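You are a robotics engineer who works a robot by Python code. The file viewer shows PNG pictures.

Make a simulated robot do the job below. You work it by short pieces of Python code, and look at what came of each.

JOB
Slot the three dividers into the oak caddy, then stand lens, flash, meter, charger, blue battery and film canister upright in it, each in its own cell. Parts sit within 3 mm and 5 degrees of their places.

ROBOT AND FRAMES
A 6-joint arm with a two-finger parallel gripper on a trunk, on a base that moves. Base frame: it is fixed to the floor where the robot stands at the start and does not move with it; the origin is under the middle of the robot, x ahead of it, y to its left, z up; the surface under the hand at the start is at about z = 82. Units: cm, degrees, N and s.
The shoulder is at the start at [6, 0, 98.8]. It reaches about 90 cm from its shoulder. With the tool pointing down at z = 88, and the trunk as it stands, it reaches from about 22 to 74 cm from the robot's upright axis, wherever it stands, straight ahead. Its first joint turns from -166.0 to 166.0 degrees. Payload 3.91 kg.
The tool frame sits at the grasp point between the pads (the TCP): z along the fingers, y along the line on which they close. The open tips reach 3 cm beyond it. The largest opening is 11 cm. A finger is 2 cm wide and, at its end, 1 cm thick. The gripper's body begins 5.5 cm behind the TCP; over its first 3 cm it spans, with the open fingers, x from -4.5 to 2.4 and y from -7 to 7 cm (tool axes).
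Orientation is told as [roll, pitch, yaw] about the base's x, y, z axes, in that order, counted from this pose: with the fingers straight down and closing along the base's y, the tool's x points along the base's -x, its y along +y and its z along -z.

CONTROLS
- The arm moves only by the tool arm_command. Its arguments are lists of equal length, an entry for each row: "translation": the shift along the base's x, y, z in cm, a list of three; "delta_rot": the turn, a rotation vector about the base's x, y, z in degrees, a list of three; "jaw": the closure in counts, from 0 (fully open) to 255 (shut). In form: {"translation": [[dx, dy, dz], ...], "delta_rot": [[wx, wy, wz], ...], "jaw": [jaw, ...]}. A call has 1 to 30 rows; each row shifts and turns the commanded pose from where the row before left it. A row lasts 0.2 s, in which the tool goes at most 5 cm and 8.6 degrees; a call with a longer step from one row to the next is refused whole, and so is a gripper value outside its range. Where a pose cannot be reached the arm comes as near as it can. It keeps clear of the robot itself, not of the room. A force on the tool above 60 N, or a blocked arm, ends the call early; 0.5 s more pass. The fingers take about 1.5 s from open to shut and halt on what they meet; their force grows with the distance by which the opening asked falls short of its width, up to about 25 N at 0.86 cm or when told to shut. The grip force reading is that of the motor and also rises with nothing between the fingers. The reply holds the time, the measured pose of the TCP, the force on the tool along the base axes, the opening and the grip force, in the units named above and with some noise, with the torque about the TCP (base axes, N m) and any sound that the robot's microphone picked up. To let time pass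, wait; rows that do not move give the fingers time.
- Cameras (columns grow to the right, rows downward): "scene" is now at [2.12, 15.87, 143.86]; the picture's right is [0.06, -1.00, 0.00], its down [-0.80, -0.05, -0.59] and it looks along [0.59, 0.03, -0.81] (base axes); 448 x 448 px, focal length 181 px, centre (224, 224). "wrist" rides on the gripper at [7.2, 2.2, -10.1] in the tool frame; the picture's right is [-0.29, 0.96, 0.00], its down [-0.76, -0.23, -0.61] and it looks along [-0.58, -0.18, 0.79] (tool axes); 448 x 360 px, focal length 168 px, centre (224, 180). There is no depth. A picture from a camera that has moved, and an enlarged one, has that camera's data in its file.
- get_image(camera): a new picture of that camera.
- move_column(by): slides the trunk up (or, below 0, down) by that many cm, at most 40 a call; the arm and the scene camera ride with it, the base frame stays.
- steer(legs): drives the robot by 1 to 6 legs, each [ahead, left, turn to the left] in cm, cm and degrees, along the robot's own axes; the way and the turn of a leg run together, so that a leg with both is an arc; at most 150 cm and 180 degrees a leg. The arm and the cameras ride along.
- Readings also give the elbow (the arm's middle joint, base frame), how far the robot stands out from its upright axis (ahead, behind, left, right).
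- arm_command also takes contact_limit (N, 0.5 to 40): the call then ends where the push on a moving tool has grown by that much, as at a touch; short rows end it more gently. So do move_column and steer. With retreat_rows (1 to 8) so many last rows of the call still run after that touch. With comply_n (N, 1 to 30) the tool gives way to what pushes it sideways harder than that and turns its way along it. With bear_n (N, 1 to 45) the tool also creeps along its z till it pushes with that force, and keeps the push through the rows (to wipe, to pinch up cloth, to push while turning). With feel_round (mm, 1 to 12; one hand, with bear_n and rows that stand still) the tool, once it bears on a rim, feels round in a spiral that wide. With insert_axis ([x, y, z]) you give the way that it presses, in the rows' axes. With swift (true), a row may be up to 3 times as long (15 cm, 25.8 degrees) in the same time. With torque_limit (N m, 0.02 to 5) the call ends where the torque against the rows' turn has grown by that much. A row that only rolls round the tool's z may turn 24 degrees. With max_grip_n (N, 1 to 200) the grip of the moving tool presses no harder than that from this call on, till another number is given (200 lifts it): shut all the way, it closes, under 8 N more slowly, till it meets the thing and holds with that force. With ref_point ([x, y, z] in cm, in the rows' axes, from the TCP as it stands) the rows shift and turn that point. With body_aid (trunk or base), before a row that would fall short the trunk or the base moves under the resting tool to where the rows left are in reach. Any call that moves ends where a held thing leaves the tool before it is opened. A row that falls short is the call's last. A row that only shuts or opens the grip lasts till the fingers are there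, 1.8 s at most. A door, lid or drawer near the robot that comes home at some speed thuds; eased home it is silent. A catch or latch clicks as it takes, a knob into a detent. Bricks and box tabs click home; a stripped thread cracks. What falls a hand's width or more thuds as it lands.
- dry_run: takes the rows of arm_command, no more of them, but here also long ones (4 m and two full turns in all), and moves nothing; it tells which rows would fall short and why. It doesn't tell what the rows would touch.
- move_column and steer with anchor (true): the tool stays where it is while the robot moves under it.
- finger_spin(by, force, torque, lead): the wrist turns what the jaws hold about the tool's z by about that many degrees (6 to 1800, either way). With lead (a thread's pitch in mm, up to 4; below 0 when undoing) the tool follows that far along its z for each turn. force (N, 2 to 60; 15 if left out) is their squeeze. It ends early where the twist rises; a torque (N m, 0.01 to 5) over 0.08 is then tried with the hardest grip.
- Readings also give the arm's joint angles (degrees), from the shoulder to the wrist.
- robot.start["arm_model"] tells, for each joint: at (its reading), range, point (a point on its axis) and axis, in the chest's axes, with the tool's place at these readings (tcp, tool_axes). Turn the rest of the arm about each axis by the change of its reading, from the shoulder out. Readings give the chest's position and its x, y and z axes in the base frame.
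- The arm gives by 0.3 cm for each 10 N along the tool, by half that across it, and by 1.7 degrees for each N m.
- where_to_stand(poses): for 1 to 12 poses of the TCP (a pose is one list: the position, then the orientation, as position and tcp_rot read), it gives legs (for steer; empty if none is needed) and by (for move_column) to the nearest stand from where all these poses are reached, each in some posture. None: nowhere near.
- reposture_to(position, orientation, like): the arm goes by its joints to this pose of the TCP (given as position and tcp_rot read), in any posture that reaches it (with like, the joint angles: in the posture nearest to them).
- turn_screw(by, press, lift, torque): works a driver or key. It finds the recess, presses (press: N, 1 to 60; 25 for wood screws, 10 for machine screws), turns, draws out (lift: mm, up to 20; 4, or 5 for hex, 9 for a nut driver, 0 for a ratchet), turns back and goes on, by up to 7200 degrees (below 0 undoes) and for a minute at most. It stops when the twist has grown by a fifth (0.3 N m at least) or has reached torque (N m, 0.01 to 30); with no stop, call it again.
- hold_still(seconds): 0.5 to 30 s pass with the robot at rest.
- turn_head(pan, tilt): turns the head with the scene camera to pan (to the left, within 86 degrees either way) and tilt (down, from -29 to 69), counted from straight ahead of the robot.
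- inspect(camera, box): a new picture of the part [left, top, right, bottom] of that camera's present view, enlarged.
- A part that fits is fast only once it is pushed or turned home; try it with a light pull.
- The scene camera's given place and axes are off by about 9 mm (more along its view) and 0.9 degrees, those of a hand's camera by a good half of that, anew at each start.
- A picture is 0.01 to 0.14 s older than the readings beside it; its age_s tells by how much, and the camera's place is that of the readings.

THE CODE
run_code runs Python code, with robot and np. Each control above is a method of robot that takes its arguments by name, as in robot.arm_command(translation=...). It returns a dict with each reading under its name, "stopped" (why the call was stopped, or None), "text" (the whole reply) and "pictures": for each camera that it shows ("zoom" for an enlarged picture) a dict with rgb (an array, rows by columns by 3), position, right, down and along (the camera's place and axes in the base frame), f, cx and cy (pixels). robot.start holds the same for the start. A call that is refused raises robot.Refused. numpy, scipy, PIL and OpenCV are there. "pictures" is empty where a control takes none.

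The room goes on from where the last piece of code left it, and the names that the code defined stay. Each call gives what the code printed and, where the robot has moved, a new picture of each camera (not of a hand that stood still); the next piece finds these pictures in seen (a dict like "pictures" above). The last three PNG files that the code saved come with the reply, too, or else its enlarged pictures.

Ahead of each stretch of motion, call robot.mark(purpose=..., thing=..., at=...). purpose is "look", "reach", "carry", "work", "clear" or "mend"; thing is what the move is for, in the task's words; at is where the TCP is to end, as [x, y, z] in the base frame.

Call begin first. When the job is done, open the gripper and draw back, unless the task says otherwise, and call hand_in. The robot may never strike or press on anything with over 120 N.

Request:
begin()

```text
The code runs in /workdir/runs/start0.
time: 0.0
position: [33.56, 21.4, 111.32]
tcp_rot: [0.0, 0.0, 0.1]
force: [-0.4, -0.5, -0.1]
ft_torque: [0.01, 0.01, 0.02]
opening: 11.01
grip_force: 0.0
joint angles: [-37.7, 6.7, 0.0, 83.9, 0.0, 89.4, 37.7]
elbow: [6.92, 0.83, 135.16]
trunk travel left (down, up): [-42.8, 16.2]
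robot x, y, heading: [0.03, -0.19, -0.3]
stands out: [39.0, 29.6, 29.6, 29.6]
chest position: [0.02, 0.18, 98.8]
chest axes: [[1.0, 0.0, -0.0002], [0.0, 1.0, -0.0008], [0.0002, 0.0008, 1.0]]
head pan, tilt: [3.3, 53.6]
at 0 s; pictures: scene, wrist
```

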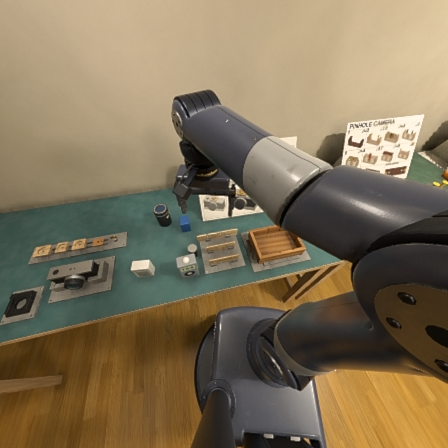

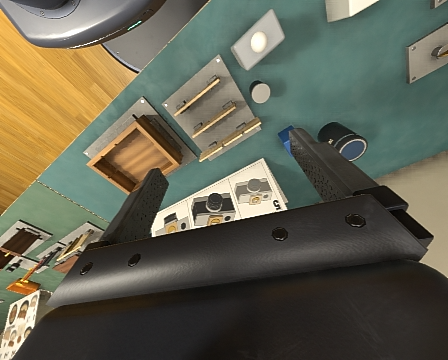

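```python
import numpy as np, cv2
from PIL import Image
print(robot.start.keys())
print(robot.start['arm_model'])
def save(p,name): Image.fromarray(np.asarray(p['rgb']).astype(np.uint8)).save(name)
def insp(cam,box,name):
    r=robot.inspect(camera=cam,box=box); p=r['pictures']['zoom']; save(p,name); return p
a=insp('scene',[120,180,320,290],'a.png')
print({k:(v if k!='rgb' else v.shape) for k,v in a.items()})
b=insp('scene',[238,210,313,285],'b.png')
c=insp('scene',[175,210,250,285],'c.png')
print({k:(v if k!='rgb' else v.shape) for k,v in b.items()})
```

```text
dict_keys(['stopped', 'text', 'time', 'position', 'tcp_rot', 'force', 'ft_torque', 'opening', 'grip_force', 'joint angles', 'elbow', 'trunk travel left (down, up)', 'robot x, y, heading', 'stands out', 'chest position', 'chest axes', 'head pan, tilt', 'pictures', 'arm_model'])
{'at': [-37.69, 6.7, 0.0, 83.88, -0.01, 89.42, 37.7], 'range': [[-164.0, 164.0], [-84.0, 118.0], [0.0, 0.0], [2.0, 152.0], [-164.0, 164.0], [-115.0, 115.0], [-172.0, 172.0]], 'point': [[5.99, -0.07, -16.55], [5.98, -0.08, 0.02], [6.99, 0.69, 10.86], [6.98, 0.67, 36.52], [15.46, 7.22, 33.42], [33.54, 21.19, 33.2], [33.55, 21.2, 26.2]], 'axis': [[0.0002, 0.0008, -1.0], [-0.6114, 0.7913, 0.0005], [0.0, 0.0, 0.0], [-0.6114, 0.7913, 0.0005], [0.7913, 0.6114, -0.0095], [-0.6114, 0.7913, 0.0004], [0.0002, 0.0007, -1.0]], 'slides': [False, False, False, False, False, False, False], 'tcp': [33.55, 21.21, 12.7], 'tool_axes': [[-1.0, 0.0001, -0.0002], [0.0001, 1.0, 0.0007], [0.0002, 0.0007, -1.0]]}
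{'position': array([  2.12,  15.87, 143.86]), 'right': array([ 5.840e-02, -9.983e-01,  8.000e-04]), 'down': array([-0.8041, -0.0475, -0.5925]), 'along': array([ 0.5916,  0.034 , -0.8055]), 'f': 405.8, 'cx': 233.0, 'cy': 199.4, 'age_s': 0.121, 'rgb': (448, 448, 3)}
{'position': array([  2.12,  15.87, 143.86]), 'right': array([ 5.840e-02, -9.983e-01,  8.000e-04]), 'down': array([-0.8041, -0.0475, -0.5925]), 'along': array([ 0.5916,  0.034 , -0.8055]), 'f': 1082.1, 'cx': -83.6, 'cy': 83.6, 'age_s': 0.121, 'rgb': (448, 448, 3)}
at 0 s; pictures: a.png, b.png, c.png
```

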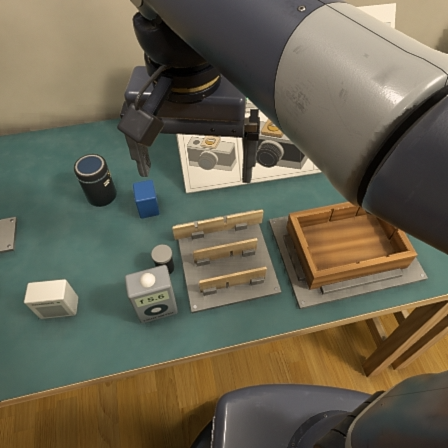

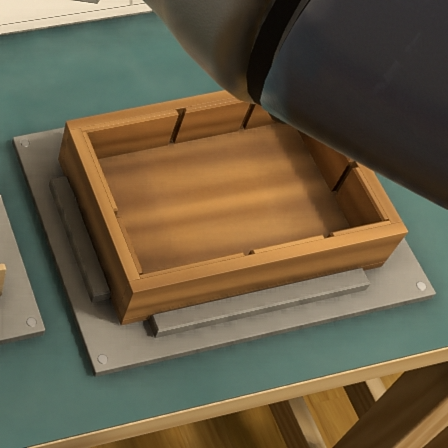

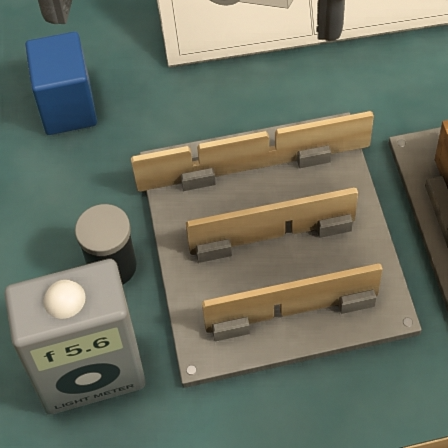

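```python
a=insp('scene',[0,190,130,320],'a.png')
b2=insp('scene',[120,195,205,285],'b.png')
c2=insp('wrist',[60,30,290,260],'c.png')
```

```text
at 0 s; pictures: a.png, b.png, c.png
```

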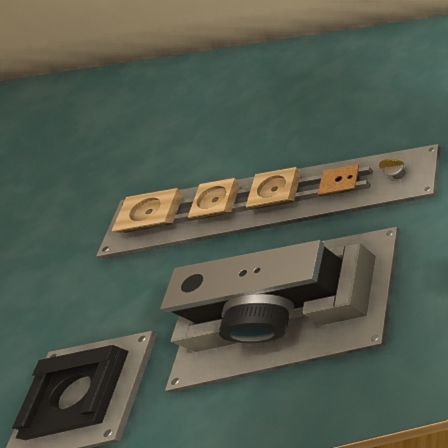

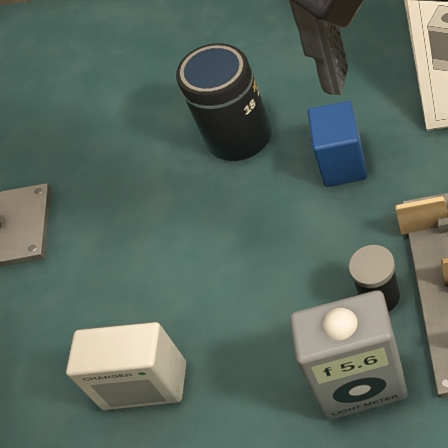

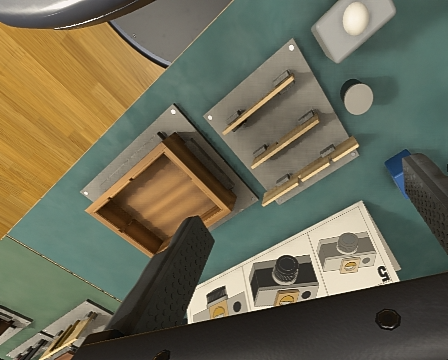

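```python
a=insp('scene',[150,130,280,240],'a.png')
b3=insp('scene',[300,100,448,250],'b.png')
c3=insp('wrist',[0,170,150,350],'c.png')
```

```text
at 0 s; pictures: a.png, b.png, c.png
```

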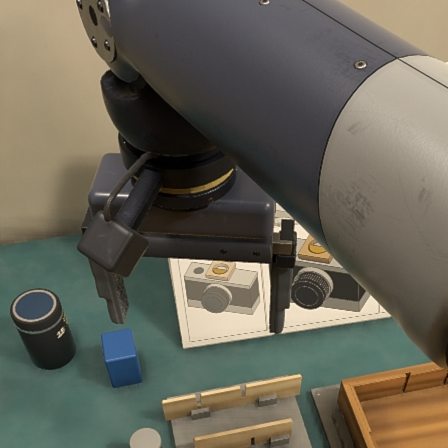

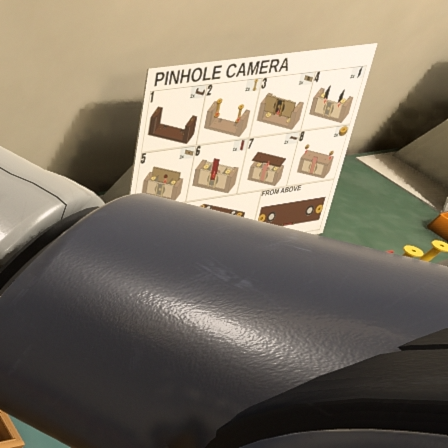

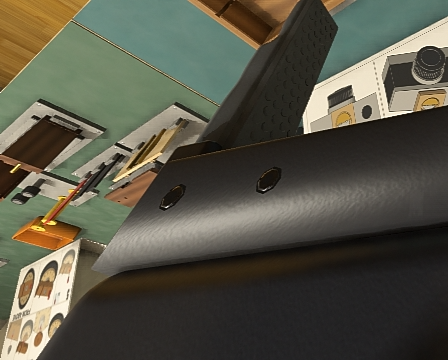

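```python
def ray(p,u,v):
    d=np.array(p['along'])+np.array(p['right'])*(u-p['cx'])/p['f']+np.array(p['down'])*(v-p['cy'])/p['f']
    return np.array(p['position'],float),d/np.linalg.norm(d)
def onz(p,u,v,z):
    o,d=ray(p,u,v); return o+d*(z-o[2])/d[2]
def proj(p,X):
    X=np.array(X,float)-np.array(p['position']); w=X@np.array(p['along'])
    return np.stack([p['cx']+p['f']*(X@np.array(p['right']))/w,p['cy']+p['f']*(X@np.array(p['down']))/w],-1)
def tri(obs):
    A=np.zeros((3,3));B=np.zeros(3)
    for p,u,v in obs:
        o,d=ray(p,u,v);M=np.eye(3)-np.outer(d,d);A+=M;B+=M@o
    X=np.linalg.solve(A,B)
    return X,[np.linalg.norm(np.cross(X-ray(p,u,v)[0],ray(p,u,v)[1])) for p,u,v in obs]
np.set_printoptions(precision=2,suppress=True,linewidth=150)
S0=robot.start['pictures']['scene'];W0=robot.start['pictures']['wrist']
sb,sc,sb2,wc=b,c,b2,c2
for n,o in {'rack screw NL':[(sc,191,370),(wc,291,47)],'rack screw NR':[(sc,408,322.5),(wc,210,118)],
 'caddy screw NL':[(sb,102,359),(wc,173,111)],'caddy screw NR':[(sb,421,286),(wc,85,194)],
 'caddy NL top':[(sb,133,292),(wc,163,142)],'caddy NR top':[(sb,408,231),(wc,85,210)],'caddy FL top':[(sb,67,121),(wc,235,211)],
 'can top':[(sc,104,229),(wc,358,98)],'meter dome':[(sc,65,298),(wc,355,17)]}.items():
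    print(n,*tri(o),onz(*o[0],82.5),onz(*o[1],82.5))
for n,(u,v) in {'lens':(240,135),'batt':(345,175),'charger':(140,395),'can':(378,292),'meter':(365,395)}.items():
    print(n,onz(sb2,u,v,82))
print(onz(S0,0,344,82),onz(S0,335,263,82))
```

```text
rack screw NL [26.99 22.76 80.55] [np.float64(0.7574102772182133), np.float64(0.7574102772182125)] [25.92 23.22 82.5 ] [27.25 22.14 82.5 ]
rack screw NR [30.92  9.52 81.83] [np.float64(1.1953934756358209), np.float64(1.1953934756358318)] [29.67 10.44 82.5 ] [31.65  8.8  82.5 ]
caddy screw NL [28.53  5.44 82.61] [np.float64(1.2081932817094068), np.float64(1.2081932817094132)] [27.59  6.29 82.5 ] [29.36  4.37 82.5 ]
caddy screw NR [ 34.41 -13.87  84.11] [np.float64(1.6619876170534995), np.float64(1.6619876170534853)] [ 33.5  -13.63  82.5 ] [ 36.31 -17.09  82.5 ]
caddy NL top [30.95  4.26 87.06] [np.float64(1.2325455611732299), np.float64(1.2325455611732183)] [32.05  4.19 82.5 ] [32.63  0.54 82.5 ]
caddy NR top [ 35.63 -11.72  88.28] [np.float64(1.471584729214856), np.float64(1.4715847292148603)] [ 37.35 -13.64  82.5 ] [ 38.87 -19.5   82.5 ]
caddy FL top [43.62  7.84 85.9 ] [np.float64(1.2130122319010288), np.float64(1.2130122319010295)] [44.61  7.95 82.5 ] [46.64  5.49 82.5 ]
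can top [34.99 29.41 82.59] [np.float64(0.4344367237747661), np.float64(0.43443672377476755)] [34.93 29.85 82.5 ] [35.12 29.   82.5 ]
meter dome [26.56 29.13 90.25] [np.float64(0.3701503690139852), np.float64(0.37015036901399245)] [30.04 31.47 82.5 ] [26.71 30.02 82.5 ]
lens [47.08 43.39 82.  ]
batt [43.5  33.65 82.  ]
charger [23.97 44.72 82.  ]
can [32.97 29.21 82.  ]
meter [24.91 28.85 82.  ]
[ 1.43 79.7  82.  ] [ 32.25 -23.14  82.  ]
at 0 s; pictures: none, as the robot has not moved
```

```python
import time
def mosaic(cam,k=4):
    base=robot.get_image(camera=cam); p0=base['pictures'][cam]
    H,W=p0['rgb'].shape[:2]; s=448//k
    out=np.zeros((H*k,W*k,3),np.uint8)
    xs=list(range(0,W-s+1,s)); ys=list(range(0,H-s+1,s))
    if ys[-1]+s<H: ys.append(H-s)
    if xs[-1]+s<W: xs.append(W-s)
    P=[]
    for y in ys:
        for x in xs:
            p=robot.inspect(camera=cam,box=[x,y,x+s,y+s])['pictures']['zoom']
            out[y*k:y*k+448,x*k:x*k+448]=p['rgb']; P.append((p['f'],p['cx']+x*k,p['cy']+y*k,*p['position']))
    m=dict(p0); m['rgb']=out; P=np.array(P); m['f'],m['cx'],m['cy']=P[:,:3].mean(0); m['P']=P
    return m
t=time.time()
MS0=mosaic('scene');MW0=mosaic('wrist');print(time.time()-t)
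print(MS0['P'][:5],MW0['P'][:5])
save(MS0,'a.png');save(MW0,'b.png')
r=robot.get_image(camera='wrist');print(r.keys(),r['text'])
print({k:(v if k!='rgb' else v.shape) for k,v in r['pictures']['wrist'].items()})
```

```text
Traceback (most recent call last):
  File "code5", line 18, in <module>
    MS0=mosaic('scene');MW0=mosaic('wrist');print(time.time()-t)
                            ~~~~~~^^^^^^^^^
  File "code5", line 14, in mosaic
    out[y*k:y*k+448,x*k:x*k+448]=p['rgb']; P.append((p['f'],p['cx']+x*k,p['cy']+y*k,*p['position']))
    ~~~^^^^^^^^^^^^^^^^^^^^^^^^^
ValueError: could not broadcast input array from shape (360,448,3) into shape (448,448,3)
at 0 s; pictures: 026_zoom.png, 027_zoom.png, 029_zoom.png
```

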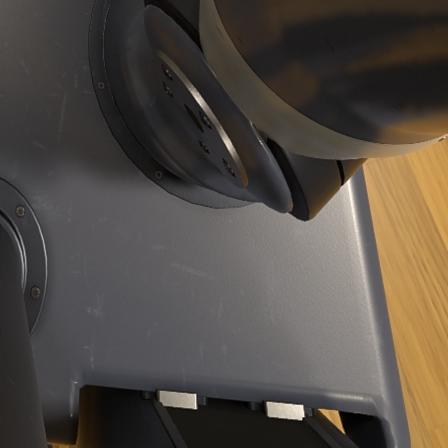

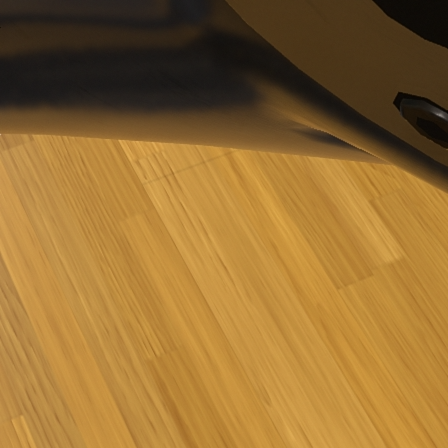

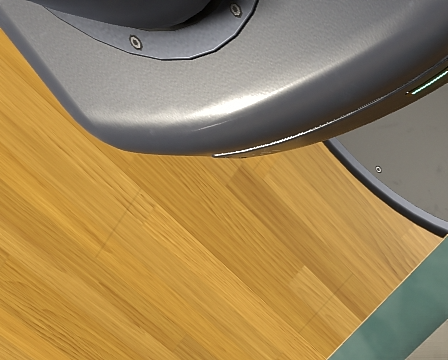

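```python
def mosaic(cam,k=4,rows=None):
    base=robot.get_image(camera=cam); p0=base['pictures'][cam]
    H,W=p0['rgb'].shape[:2]; sx=W//k; sy=H//k
    out=cv2.resize(np.asarray(p0['rgb']).astype(np.uint8),(W*k,H*k))
    P=[]
    for j in (rows or range(k)):
        for i in range(k):
            x,y=i*sx,j*sy
            p=robot.inspect(camera=cam,box=[x,y,x+sx,y+sy])['pictures']['zoom']
            out[y*k:y*k+H,x*k:x*k+W]=p['rgb']; P.append((p['f'],p['cx']+x*k,p['cy']+y*k,*p['position'],*p['right'],*p['down'],*p['along']))
    m=dict(p0); m['rgb']=out; P=np.array(P); m['f'],m['cx'],m['cy']=P[:,:3].mean(0); m['P']=P
    return m
t=time.time()
MW0=mosaic('wrist');print(time.time()-t)
np.set_printoptions(precision=4)
print(MS0['P'][:5],MW0['P'][:5])
np.set_printoptions(precision=2)
save(MS0,'a.png');save(MW0,'b.png')
r=robot.get_image(camera='wrist');print(r.keys(),r['text'])
print({k:(v if k!='rgb' else v.shape) for k,v in r['pictures']['wrist'].items()})
```

```text
4.530634164810181
[[724.6  896.   896.     2.12  15.87 143.86]
 [724.6  896.   896.     2.12  15.87 143.86]
 [724.6  896.   896.     2.12  15.87 143.86]
 [724.6  896.   896.     2.12  15.87 143.86]
 [724.6  896.   896.     2.12  15.87 143.86]] [[671.3    896.     720.      26.33    23.64   121.55     0.2892   0.9572   0.0001   0.7596  -0.2295   0.6085   0.5825  -0.1759  -0.7935]
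 [671.3    896.     720.      26.33    23.64   121.55     0.2892   0.9572   0.0001   0.7596  -0.2295   0.6085   0.5825  -0.1759  -0.7935]
 [671.3    896.     720.      26.33    23.64   121.55     0.2892   0.9572   0.0001   0.7596  -0.2295   0.6085   0.5825  -0.1759  -0.7935]
 [671.3    896.     720.      26.33    23.64   121.55     0.2892   0.9572   0.0001   0.7596  -0.2295   0.6085   0.5825  -0.1759  -0.7935]
 [671.3    896.     720.      26.33    23.64   121.55     0.2892   0.9572   0.0001   0.7596  -0.2295   0.6085   0.5825  -0.1759  -0.7935]]
dict_keys(['stopped', 'text', 'taken', 'pictures']) taken
{'position': array([ 26.33,  23.64, 121.55]), 'right': array([0.29, 0.96, 0.  ]), 'down': array([ 0.76, -0.23,  0.61]), 'along': array([ 0.58, -0.18, -0.79]), 'f': 167.8, 'cx': 224.0, 'cy': 180.0, 'age_s': 0.113, 'rgb': (360, 448, 3)}
at 0 s; pictures: a.png, b.png
```

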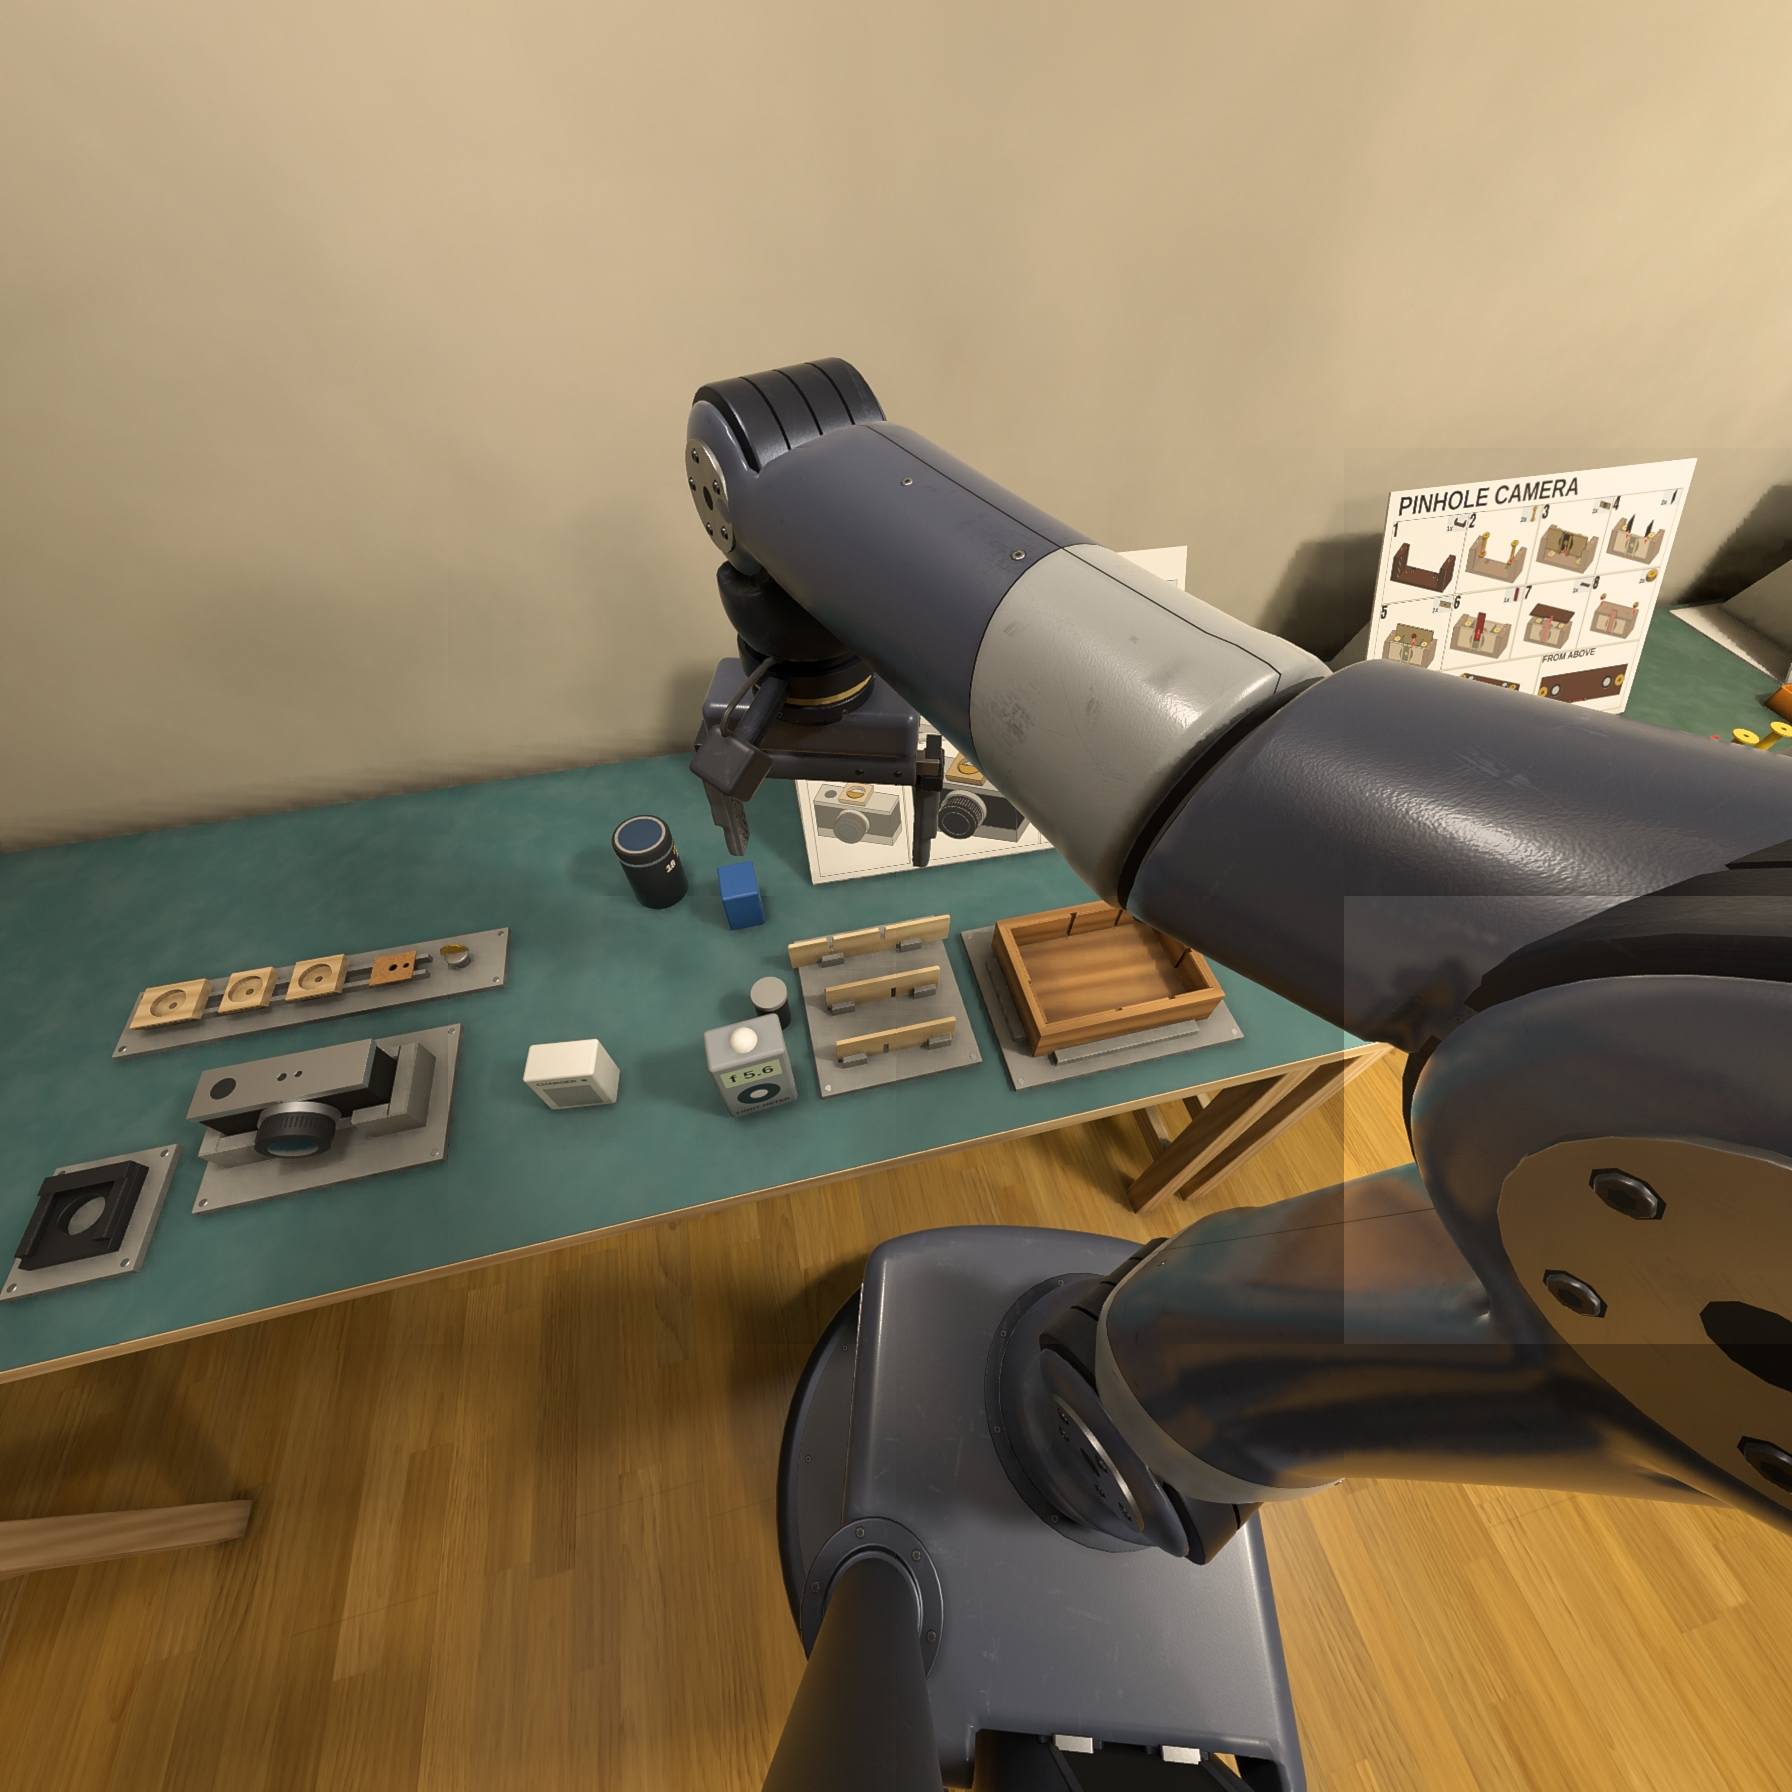

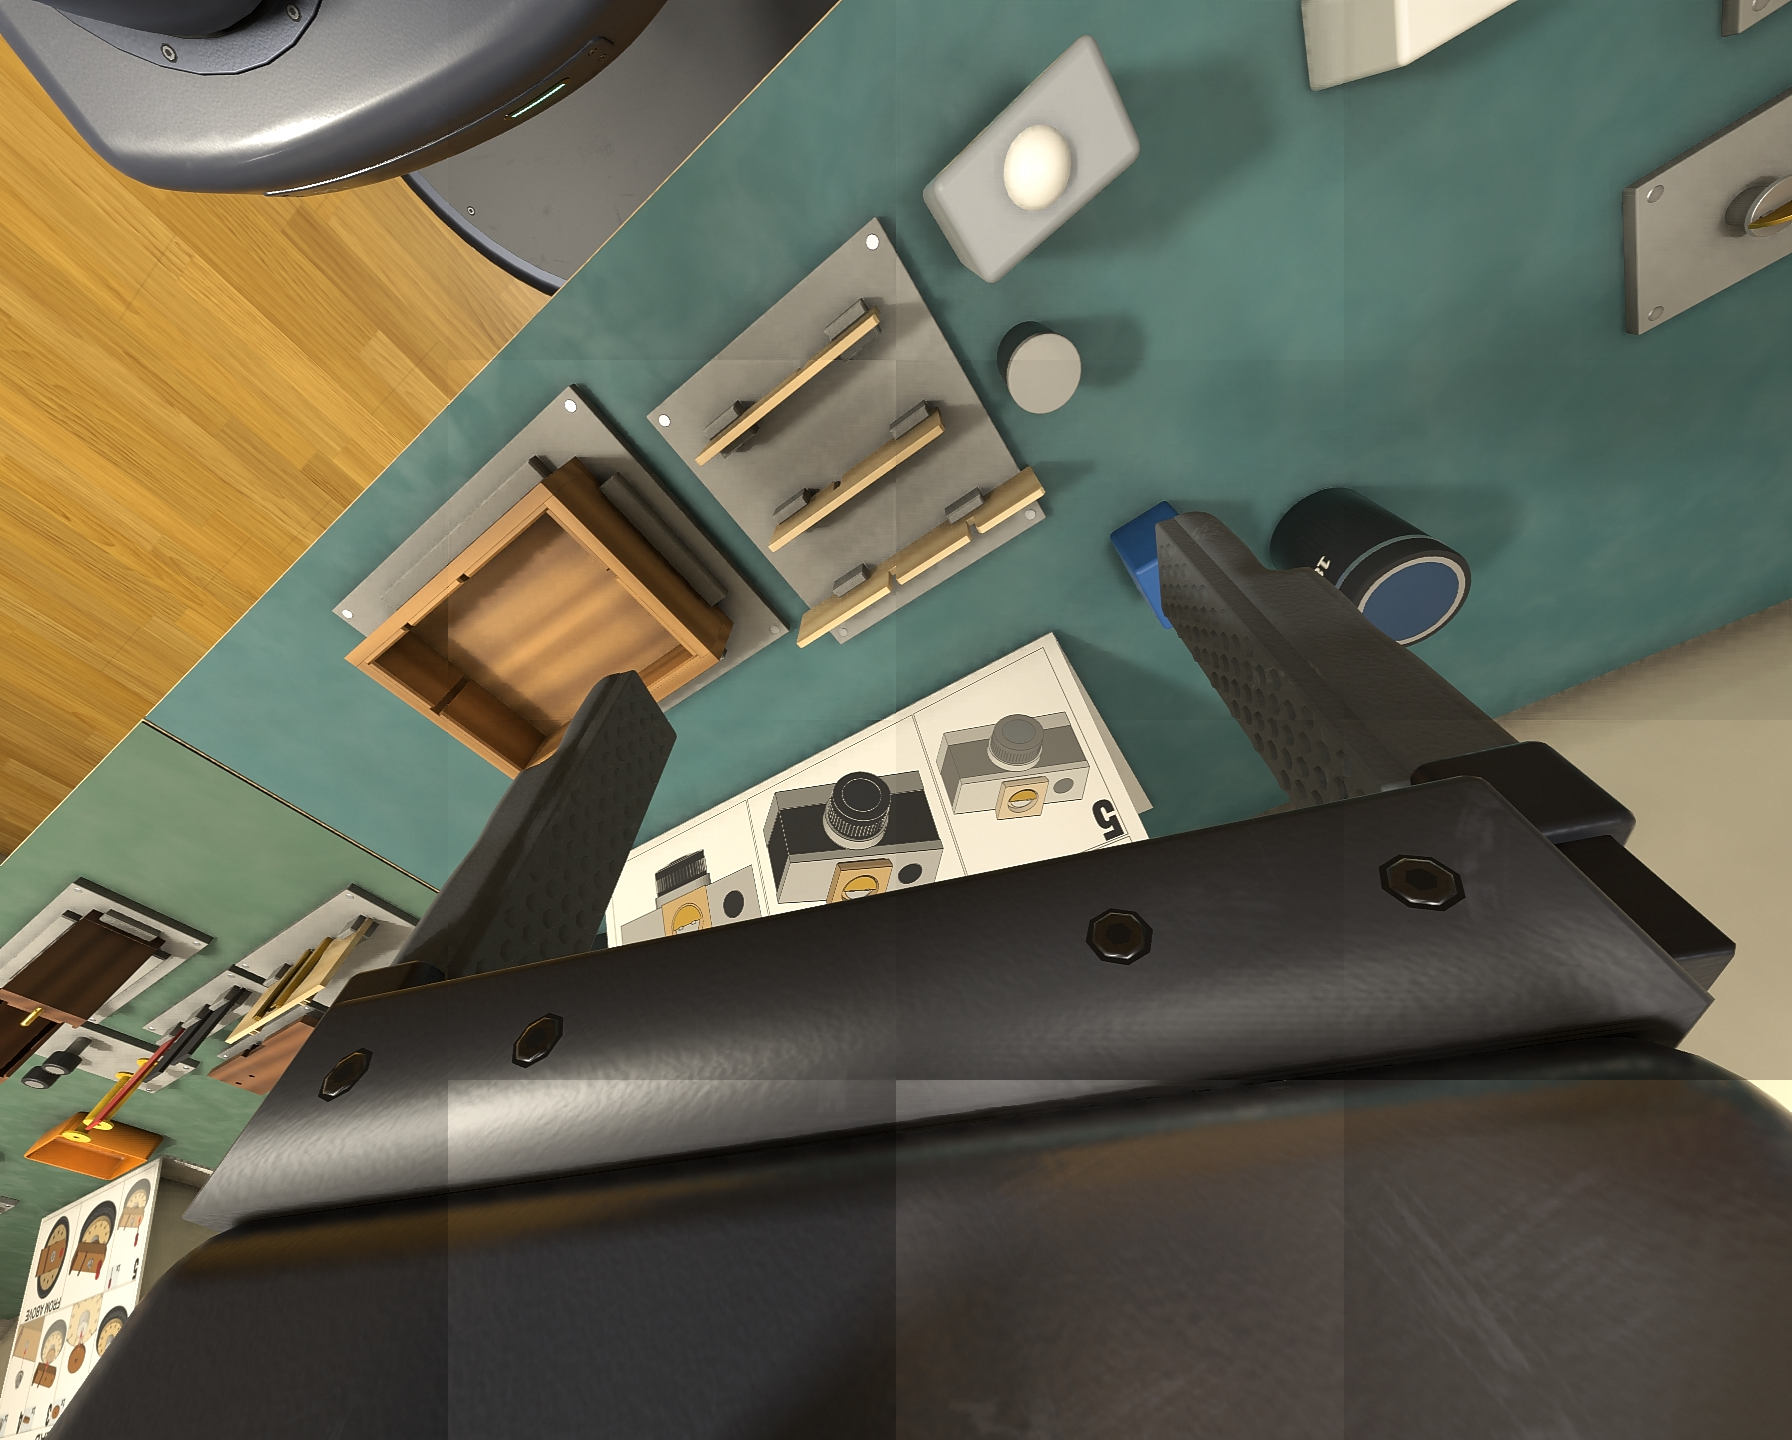

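```python
from scipy.spatial.transform import Rotation as Rot, Slerp
R00=np.diag([-1.,1,-1])
def Rrpy(rpy): return Rot.from_euler('xyz',rpy,degrees=True)
ST={'p':np.array([33.56,21.4,111.42]),'R':Rrpy([0,0,0]),'jaw':0,'last':robot.start}
def jawof(w): return int(round(np.clip(255*(1-w/11.0),0,255)))
def brief(r):
    print('t',r['time'],'pos',r['position'],'rot',r['tcp_rot'],'F',r['force'],'T',r['ft_torque'],'open',r['opening'],'grip',r['grip_force'],'stop',r['stopped'])
def send(P,Rs,J,**kw):
    tr=[];dr=[];p=ST['p'];R=ST['R']
    for q,Q in zip(P,Rs):
        tr.append([float(x) for x in (q-p)]);dr.append([float(x) for x in (Q*R.inv()).as_rotvec(degrees=True)]);p=q;R=Q
    r=robot.arm_command(translation=tr,delta_rot=dr,jaw=[int(j) for j in J],**kw)
    ST['last']=r;ST['jaw']=int(J[-1])
    if r['stopped'] or 'bear_n' in kw or 'comply_n' in kw:
        ST['p']=np.array(r['position'],float);ST['R']=R
    else: ST['p']=np.array(p,float);ST['R']=R
    brief(r);return r
def go(p,rpy=None,w=None,n=None,vmax=3.5,wmax=7.5,**kw):
    p=np.array(p,float);R1=ST['R'] if rpy is None else Rrpy(rpy)
    d=np.linalg.norm(p-ST['p']);rv=(R1*ST['R'].inv()).as_rotvec()
    if n is None: n=max(2,int(np.ceil(1.5*max(d/vmax,np.degrees(np.linalg.norm(rv))/wmax))))
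    s=np.arange(1,n+1)/n; e=s*s*(3-2*s)
    j1=ST['jaw'] if w is None else jawof(w)
    return send([ST['p']+(p-ST['p'])*x for x in e],[Rot.from_rotvec(rv*x)*ST['R'] for x in e],[round(ST['jaw']+(j1-ST['jaw'])*x) for x in s],**kw)
V={'W0':MW0,'S0':MS0}; MW0['read']=robot.start
def snap(name,scene=True):
    V['W'+name]=mosaic('wrist',rows=[0,1,2]);V['W'+name]['read']=ST['last'];V['W'+name]['cmd']=(ST['p'].copy(),ST['R'])
    if scene: V['S'+name]=mosaic('scene',rows=[1,2])
    import glob,os
    for f in glob.glob('*_zoom.png')+glob.glob('*_wrist.png')+glob.glob('*_scene.png'): pass
    Image.fromarray(V['W'+name]['rgb'][:1080]).save('w.png')
    if scene: Image.fromarray(V['S'+name]['rgb'][600:1250,450:1550]).save('s.png')
    print('cam',V['W'+name]['position'])
robot.mark(purpose='reach',thing='long divider',at=[39.5,19.5,87])
r=go([36.5,20.5,104],[0,0,-36],w=7)
print(r['text'])
snap('1')
```

```text
t 2.5 pos [36.49, 20.32, 103.96] rot [-0.2, 0.0, -35.8] F [-0.2, -0.4, -0.3] T [0.01, -0.01, -0.03] open 6.97 grip 0.0 stop None
time: 2.5
position: [36.49, 20.32, 103.96]
tcp_rot: [-0.2, 0.0, -35.8]
force: [-0.2, -0.4, -0.3]
ft_torque: [0.01, -0.01, -0.03]
opening: 6.97
grip_force: 0.0
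joint angles: [-33.7, 11.9, 0.0, 91.1, -0.1, 77.2, 69.5]
elbow: [9.82, 2.65, 135.09]
joints allow a turn about the tool's z of: [100.0, -240.0]
trunk travel left (down, up): [-42.8, 16.2]
robot x, y, heading: [0.03, -0.19, -0.3]
stands out: [41.9, 29.6, 29.6, 29.6]
chest position: [0.02, 0.18, 98.8]
chest axes: [[1.0, 0.0, -0.0002], [0.0, 1.0, -0.0008], [0.0002, 0.0008, 1.0]]
head pan, tilt: [3.3, 53.6]
cam [ 31.81  26.33 113.98]
at 2 s; pictures: scene, wrist, w.png, s.png
```

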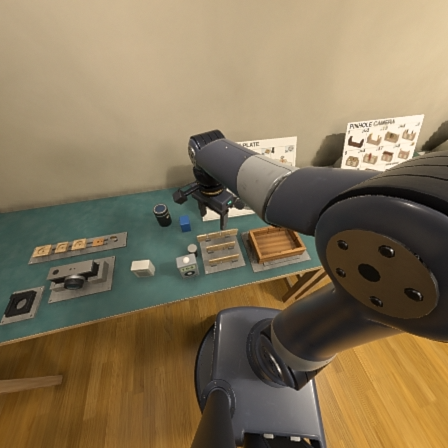

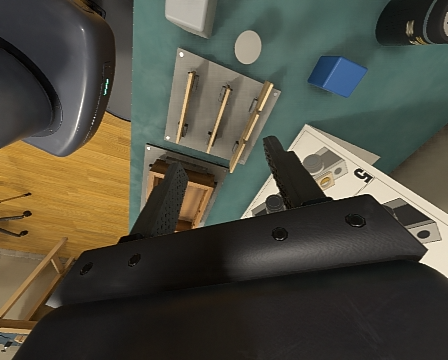

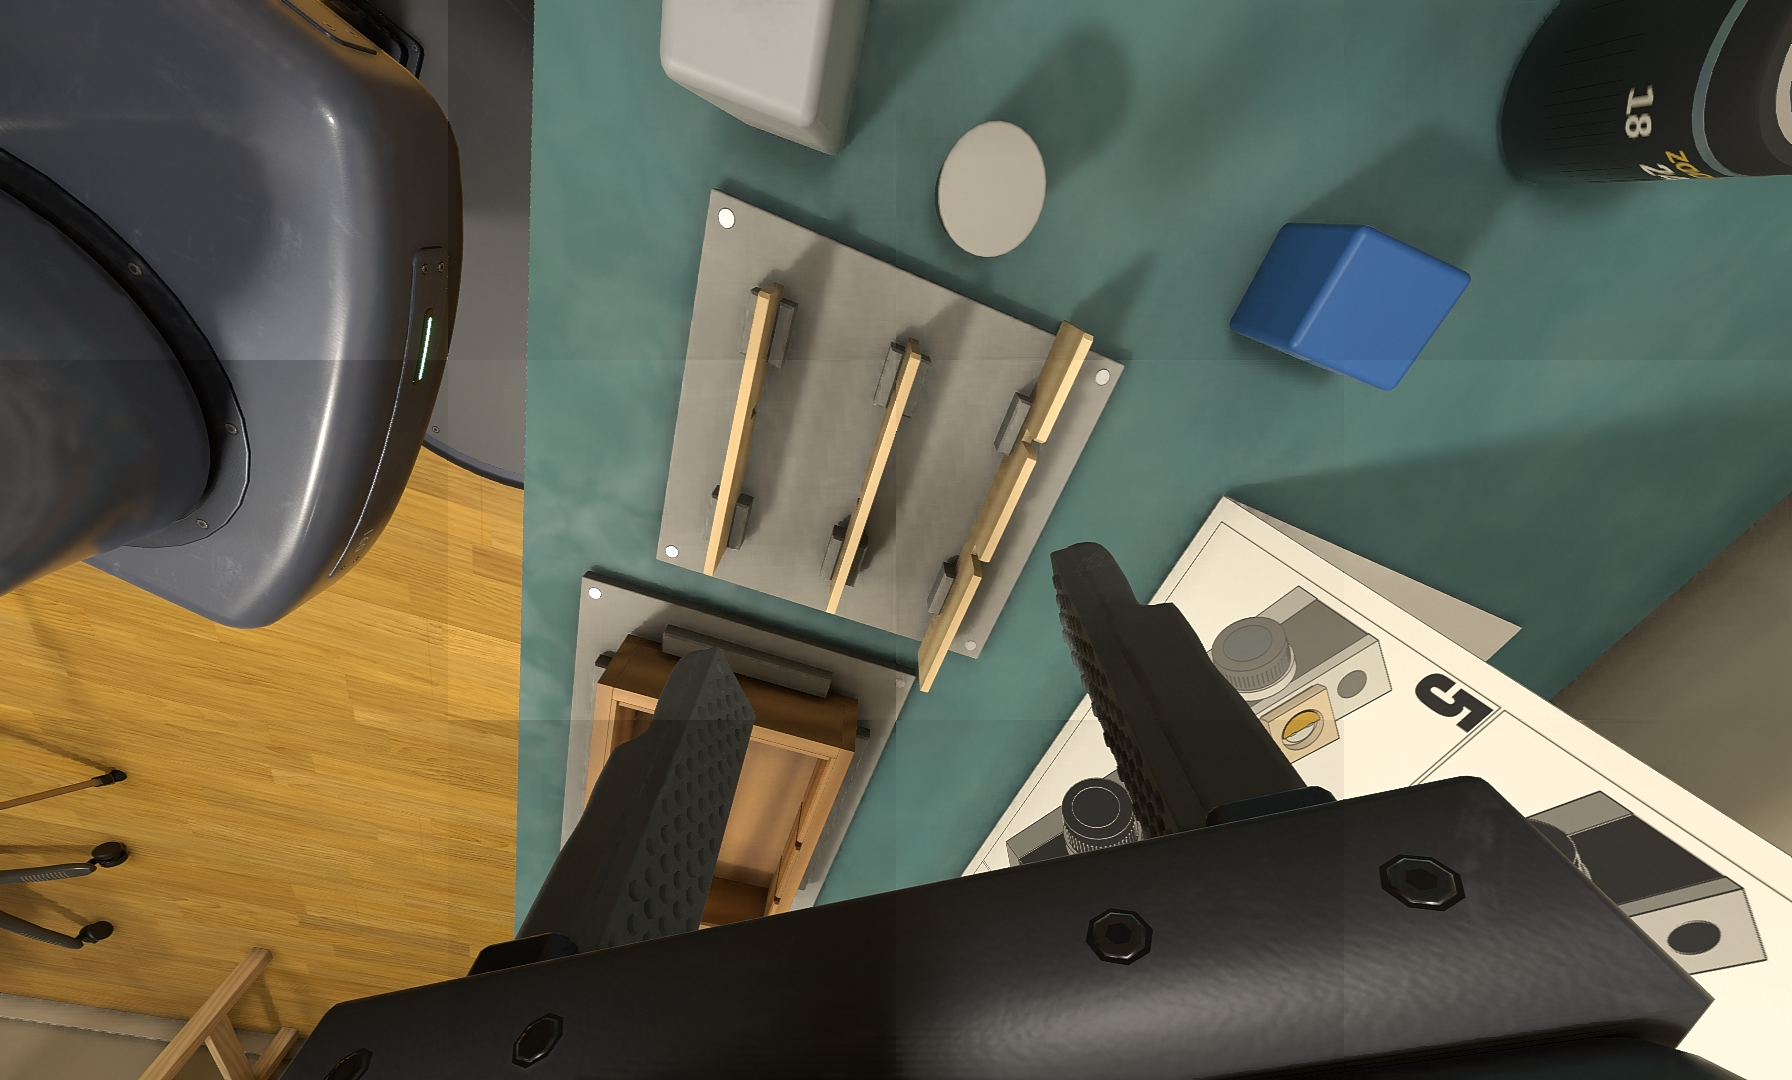

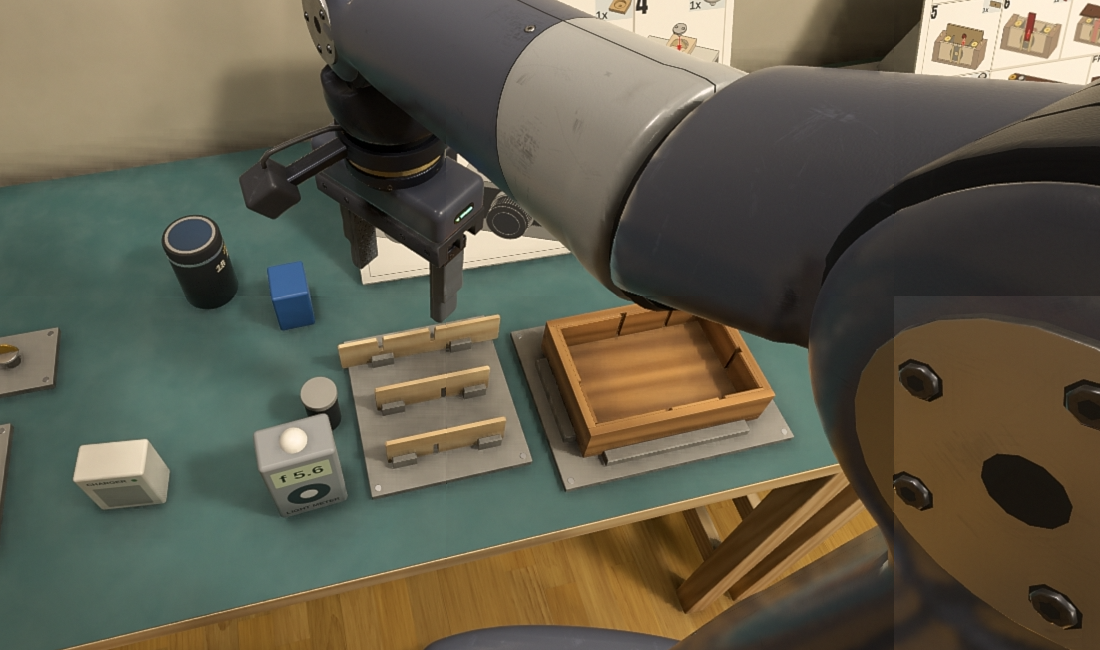

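```python
from scipy.optimize import least_squares
OBS={
'S0':{'rNL':(828,1087.7),'rNR':(973.2,1056),'cNL':(1020.3,1080.4),'cNR':(1234,1031.5),'cFL':(969.3,936.4),'tNL':(1041,1035.5),'tNR':(1225,994.7),'tFL':(996.9,921),
      'card':(813,884),'pNR':(501.3,946+0),'pFR':(505,907)},
'W0':{'rNL':(872.5,242),'rNR':(664.5,420.5),'rFL':(1030.5,514.5),'rFR':(843,632),'cNL':(571,405.5),'cNR':(347,613.5),'cFL':(774,630),'tNL':(541,481),'tNR':(345,658),'tFL':(721,659),
      'card':(1053,632),'pNR':(1654,194),'pFR':(1655,313),'dL':(1043,490),'dR':(800,644),'aL':(877.5,317),'aR':(699,462),'bL':(942,427),'bR':(771,547.5),'tab':(145,718)},
'W1':{'rNL':(726.5,218),'rNR':(671.5,551),'rFL':(1102.5,377),'rFR':(970.5,645.5),'cNL':(595,593),'cFL':(900,684),'tNL':(598,683),'tFL':(855,753),'card':(1225,496),
      'dL':(1088,335),'dR':(925,690),'aL':(765,293),'aR':(709,573),'bL':(914,353),'bR':(831.5,612)}}
OBS['S0'].update({'pNR':(498,979),'pFR':(500.5,933),'dL':(789,944.5),'dR':(949.5,916.5),'aL':(837,1042),'aR':(955,1018.5),'bL':(825,989.5),'bR':(939,967.5)})
def camcorr(p,x6,e6=None):
    Rm=np.stack([p['right'],p['down'],p['along']],1).astype(float);u,_,vt=np.linalg.svd(Rm);Rm=u@vt
    o=np.array(p['position'],float)+Rm@x6[:3];Rm=Rm@Rot.from_rotvec(x6[3:6],degrees=True).as_matrix()
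    if e6 is not None: o=o+e6[:3];Rm=Rot.from_rotvec(e6[3:],degrees=True).as_matrix()@Rm
    return o,Rm
def projc(p,c8,X,e6=None):
    o,Rm=camcorr(p,c8,e6);Y=(np.array(X,float)-o)@Rm;n=Y[...,:2]/Y[...,2:3]
    n=n*(1+c8[6]+c8[7]*(n*n).sum(-1,keepdims=True))
    return n*p['f']+np.array([p['cx'],p['cy']])
def BA(sf=0.01,sk=0.01,sp=0.05,sr=0.1,verbose=True):
    names=sorted({k for v in OBS.values() for k in v if sum(k in w for w in OBS.values())>1})
    wv=[v for v in OBS if v[0]=='W']
    X0=np.array([tri([(V[v],*OBS[v][k]) for v in OBS if k in OBS[v]])[0] for k in names])
    def un(x): return x[:8],x[8:16],dict(zip(wv,x[16:16+6*len(wv)].reshape(-1,6))),dict(zip(names,x[16+6*len(wv):].reshape(-1,3)))
    def res(x):
        cw,cs,E,X=un(x);r=[]
        for v,o in OBS.items():
            ks=[k for k in o if k in X]
            r.append((projc(V[v],cw if v[0]=='W' else cs,[X[k] for k in ks],E.get(v))-np.array([o[k] for k in ks])).ravel()/1.0)
        r+= [cw/np.array([.3,.3,.4,.35,.35,.35,sf,sk]),cs/np.array([.5,.5,.8,.6,.6,.6,sf,sk])]
        r+=[e/np.array([sp]*3+[sr]*3) for e in E.values()]
        zs=np.array([X[k][2] for k in X if k[0] in 'rcp' and len(k)==3]);r.append((zs-zs.mean())/0.02)
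        return np.concatenate(r)
    s=least_squares(res,np.r_[np.zeros(16+6*len(wv)),X0.ravel()],x_scale='jac')
    cw,cs,E,X=un(s.x);sd=np.sqrt(np.diag(np.linalg.inv(s.jac.T@s.jac)));sw,ss,_,SX=un(sd)
    if verbose:
        np.set_printoptions(precision=3);print('cost',2*s.cost,len(s.fun)-len(s.x));print('cw',cw,sw);print('cs',cs,ss);np.set_printoptions(precision=2)
        print(E)
        for k in X:print(k,X[k],SX[k])
    return cw,cs,E,X
cw,cs,E,X=BA()
```

```text
cost 32.76351546517797 54
cw [ 0.065 -0.186  0.238  0.428  0.04   0.381 -0.001  0.001] [0.17  0.232 0.309 0.243 0.233 0.283 0.007 0.004]
cs [ 0.262 -0.548 -0.901  1.015  0.19  -0.927 -0.006 -0.001] [0.311 0.372 0.615 0.319 0.284 0.284 0.009 0.009]
{'W0': array([-0.  ,  0.  , -0.02,  0.01,  0.03, -0.02]), 'W1': array([-0.  , -0.  ,  0.01,  0.01, -0.01,  0.  ])}
aL [29.63 22.   87.08] [0.16 0.17 0.5 ]
aR [32.88 11.65 86.89] [0.17 0.19 0.51]
bL [34.72 23.61 87.34] [0.17 0.17 0.53]
bR [38.11 13.25 86.86] [0.19 0.19 0.53]
cFL [44.38 10.15 83.38] [0.24 0.2  0.53]
cNL [29.01  5.37 83.38] [0.19 0.23 0.53]
cNR [ 35.39 -14.98  83.38] [0.27 0.47 0.53]
card [49.86 27.18 83.44] [0.51 0.23 0.9 ]
dL [39.04 27.64 87.7 ] [0.22 0.2  0.6 ]
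dR [44.11 12.46 86.85] [0.25 0.21 0.55]
pFR [40.97 58.07 83.38] [0.3  0.56 0.53]
pNR [35.67 56.34 83.38] [0.28 0.53 0.53]
rFL [41.82 27.19 83.38] [0.22 0.21 0.53]
rFR [45.85 14.31 83.38] [0.25 0.18 0.53]
rNL [27.05 22.55 83.38] [0.18 0.17 0.53]
rNR [31.08  9.66 83.38] [0.18 0.2  0.53]
tFL [43.18  7.96 87.92] [0.24 0.23 0.52]
tNL [31.27  4.19 87.89] [0.19 0.24 0.49]
tNR [ 36.63 -12.7   87.88] [0.26 0.45 0.53]
at 2 s; pictures: none, as the robot has not moved
```

```python
robot.mark(purpose='reach',thing='long divider',at=[41.5,20.0,88])
r=go([41.5,20.05,95.5],[0,0,-72.6],w=3.0)
snap('2')
```

```text
t 5.1 pos [41.42, 19.86, 95.46] rot [-0.3, -0.1, -72.3] F [-0.3, -0.2, 0.4] T [-0.01, -0.03, 0.01] open 3.05 grip 0.1 stop None
cam [ 41.39  27.47 105.62]
at 5 s; pictures: scene, wrist, w.png, s.png
```

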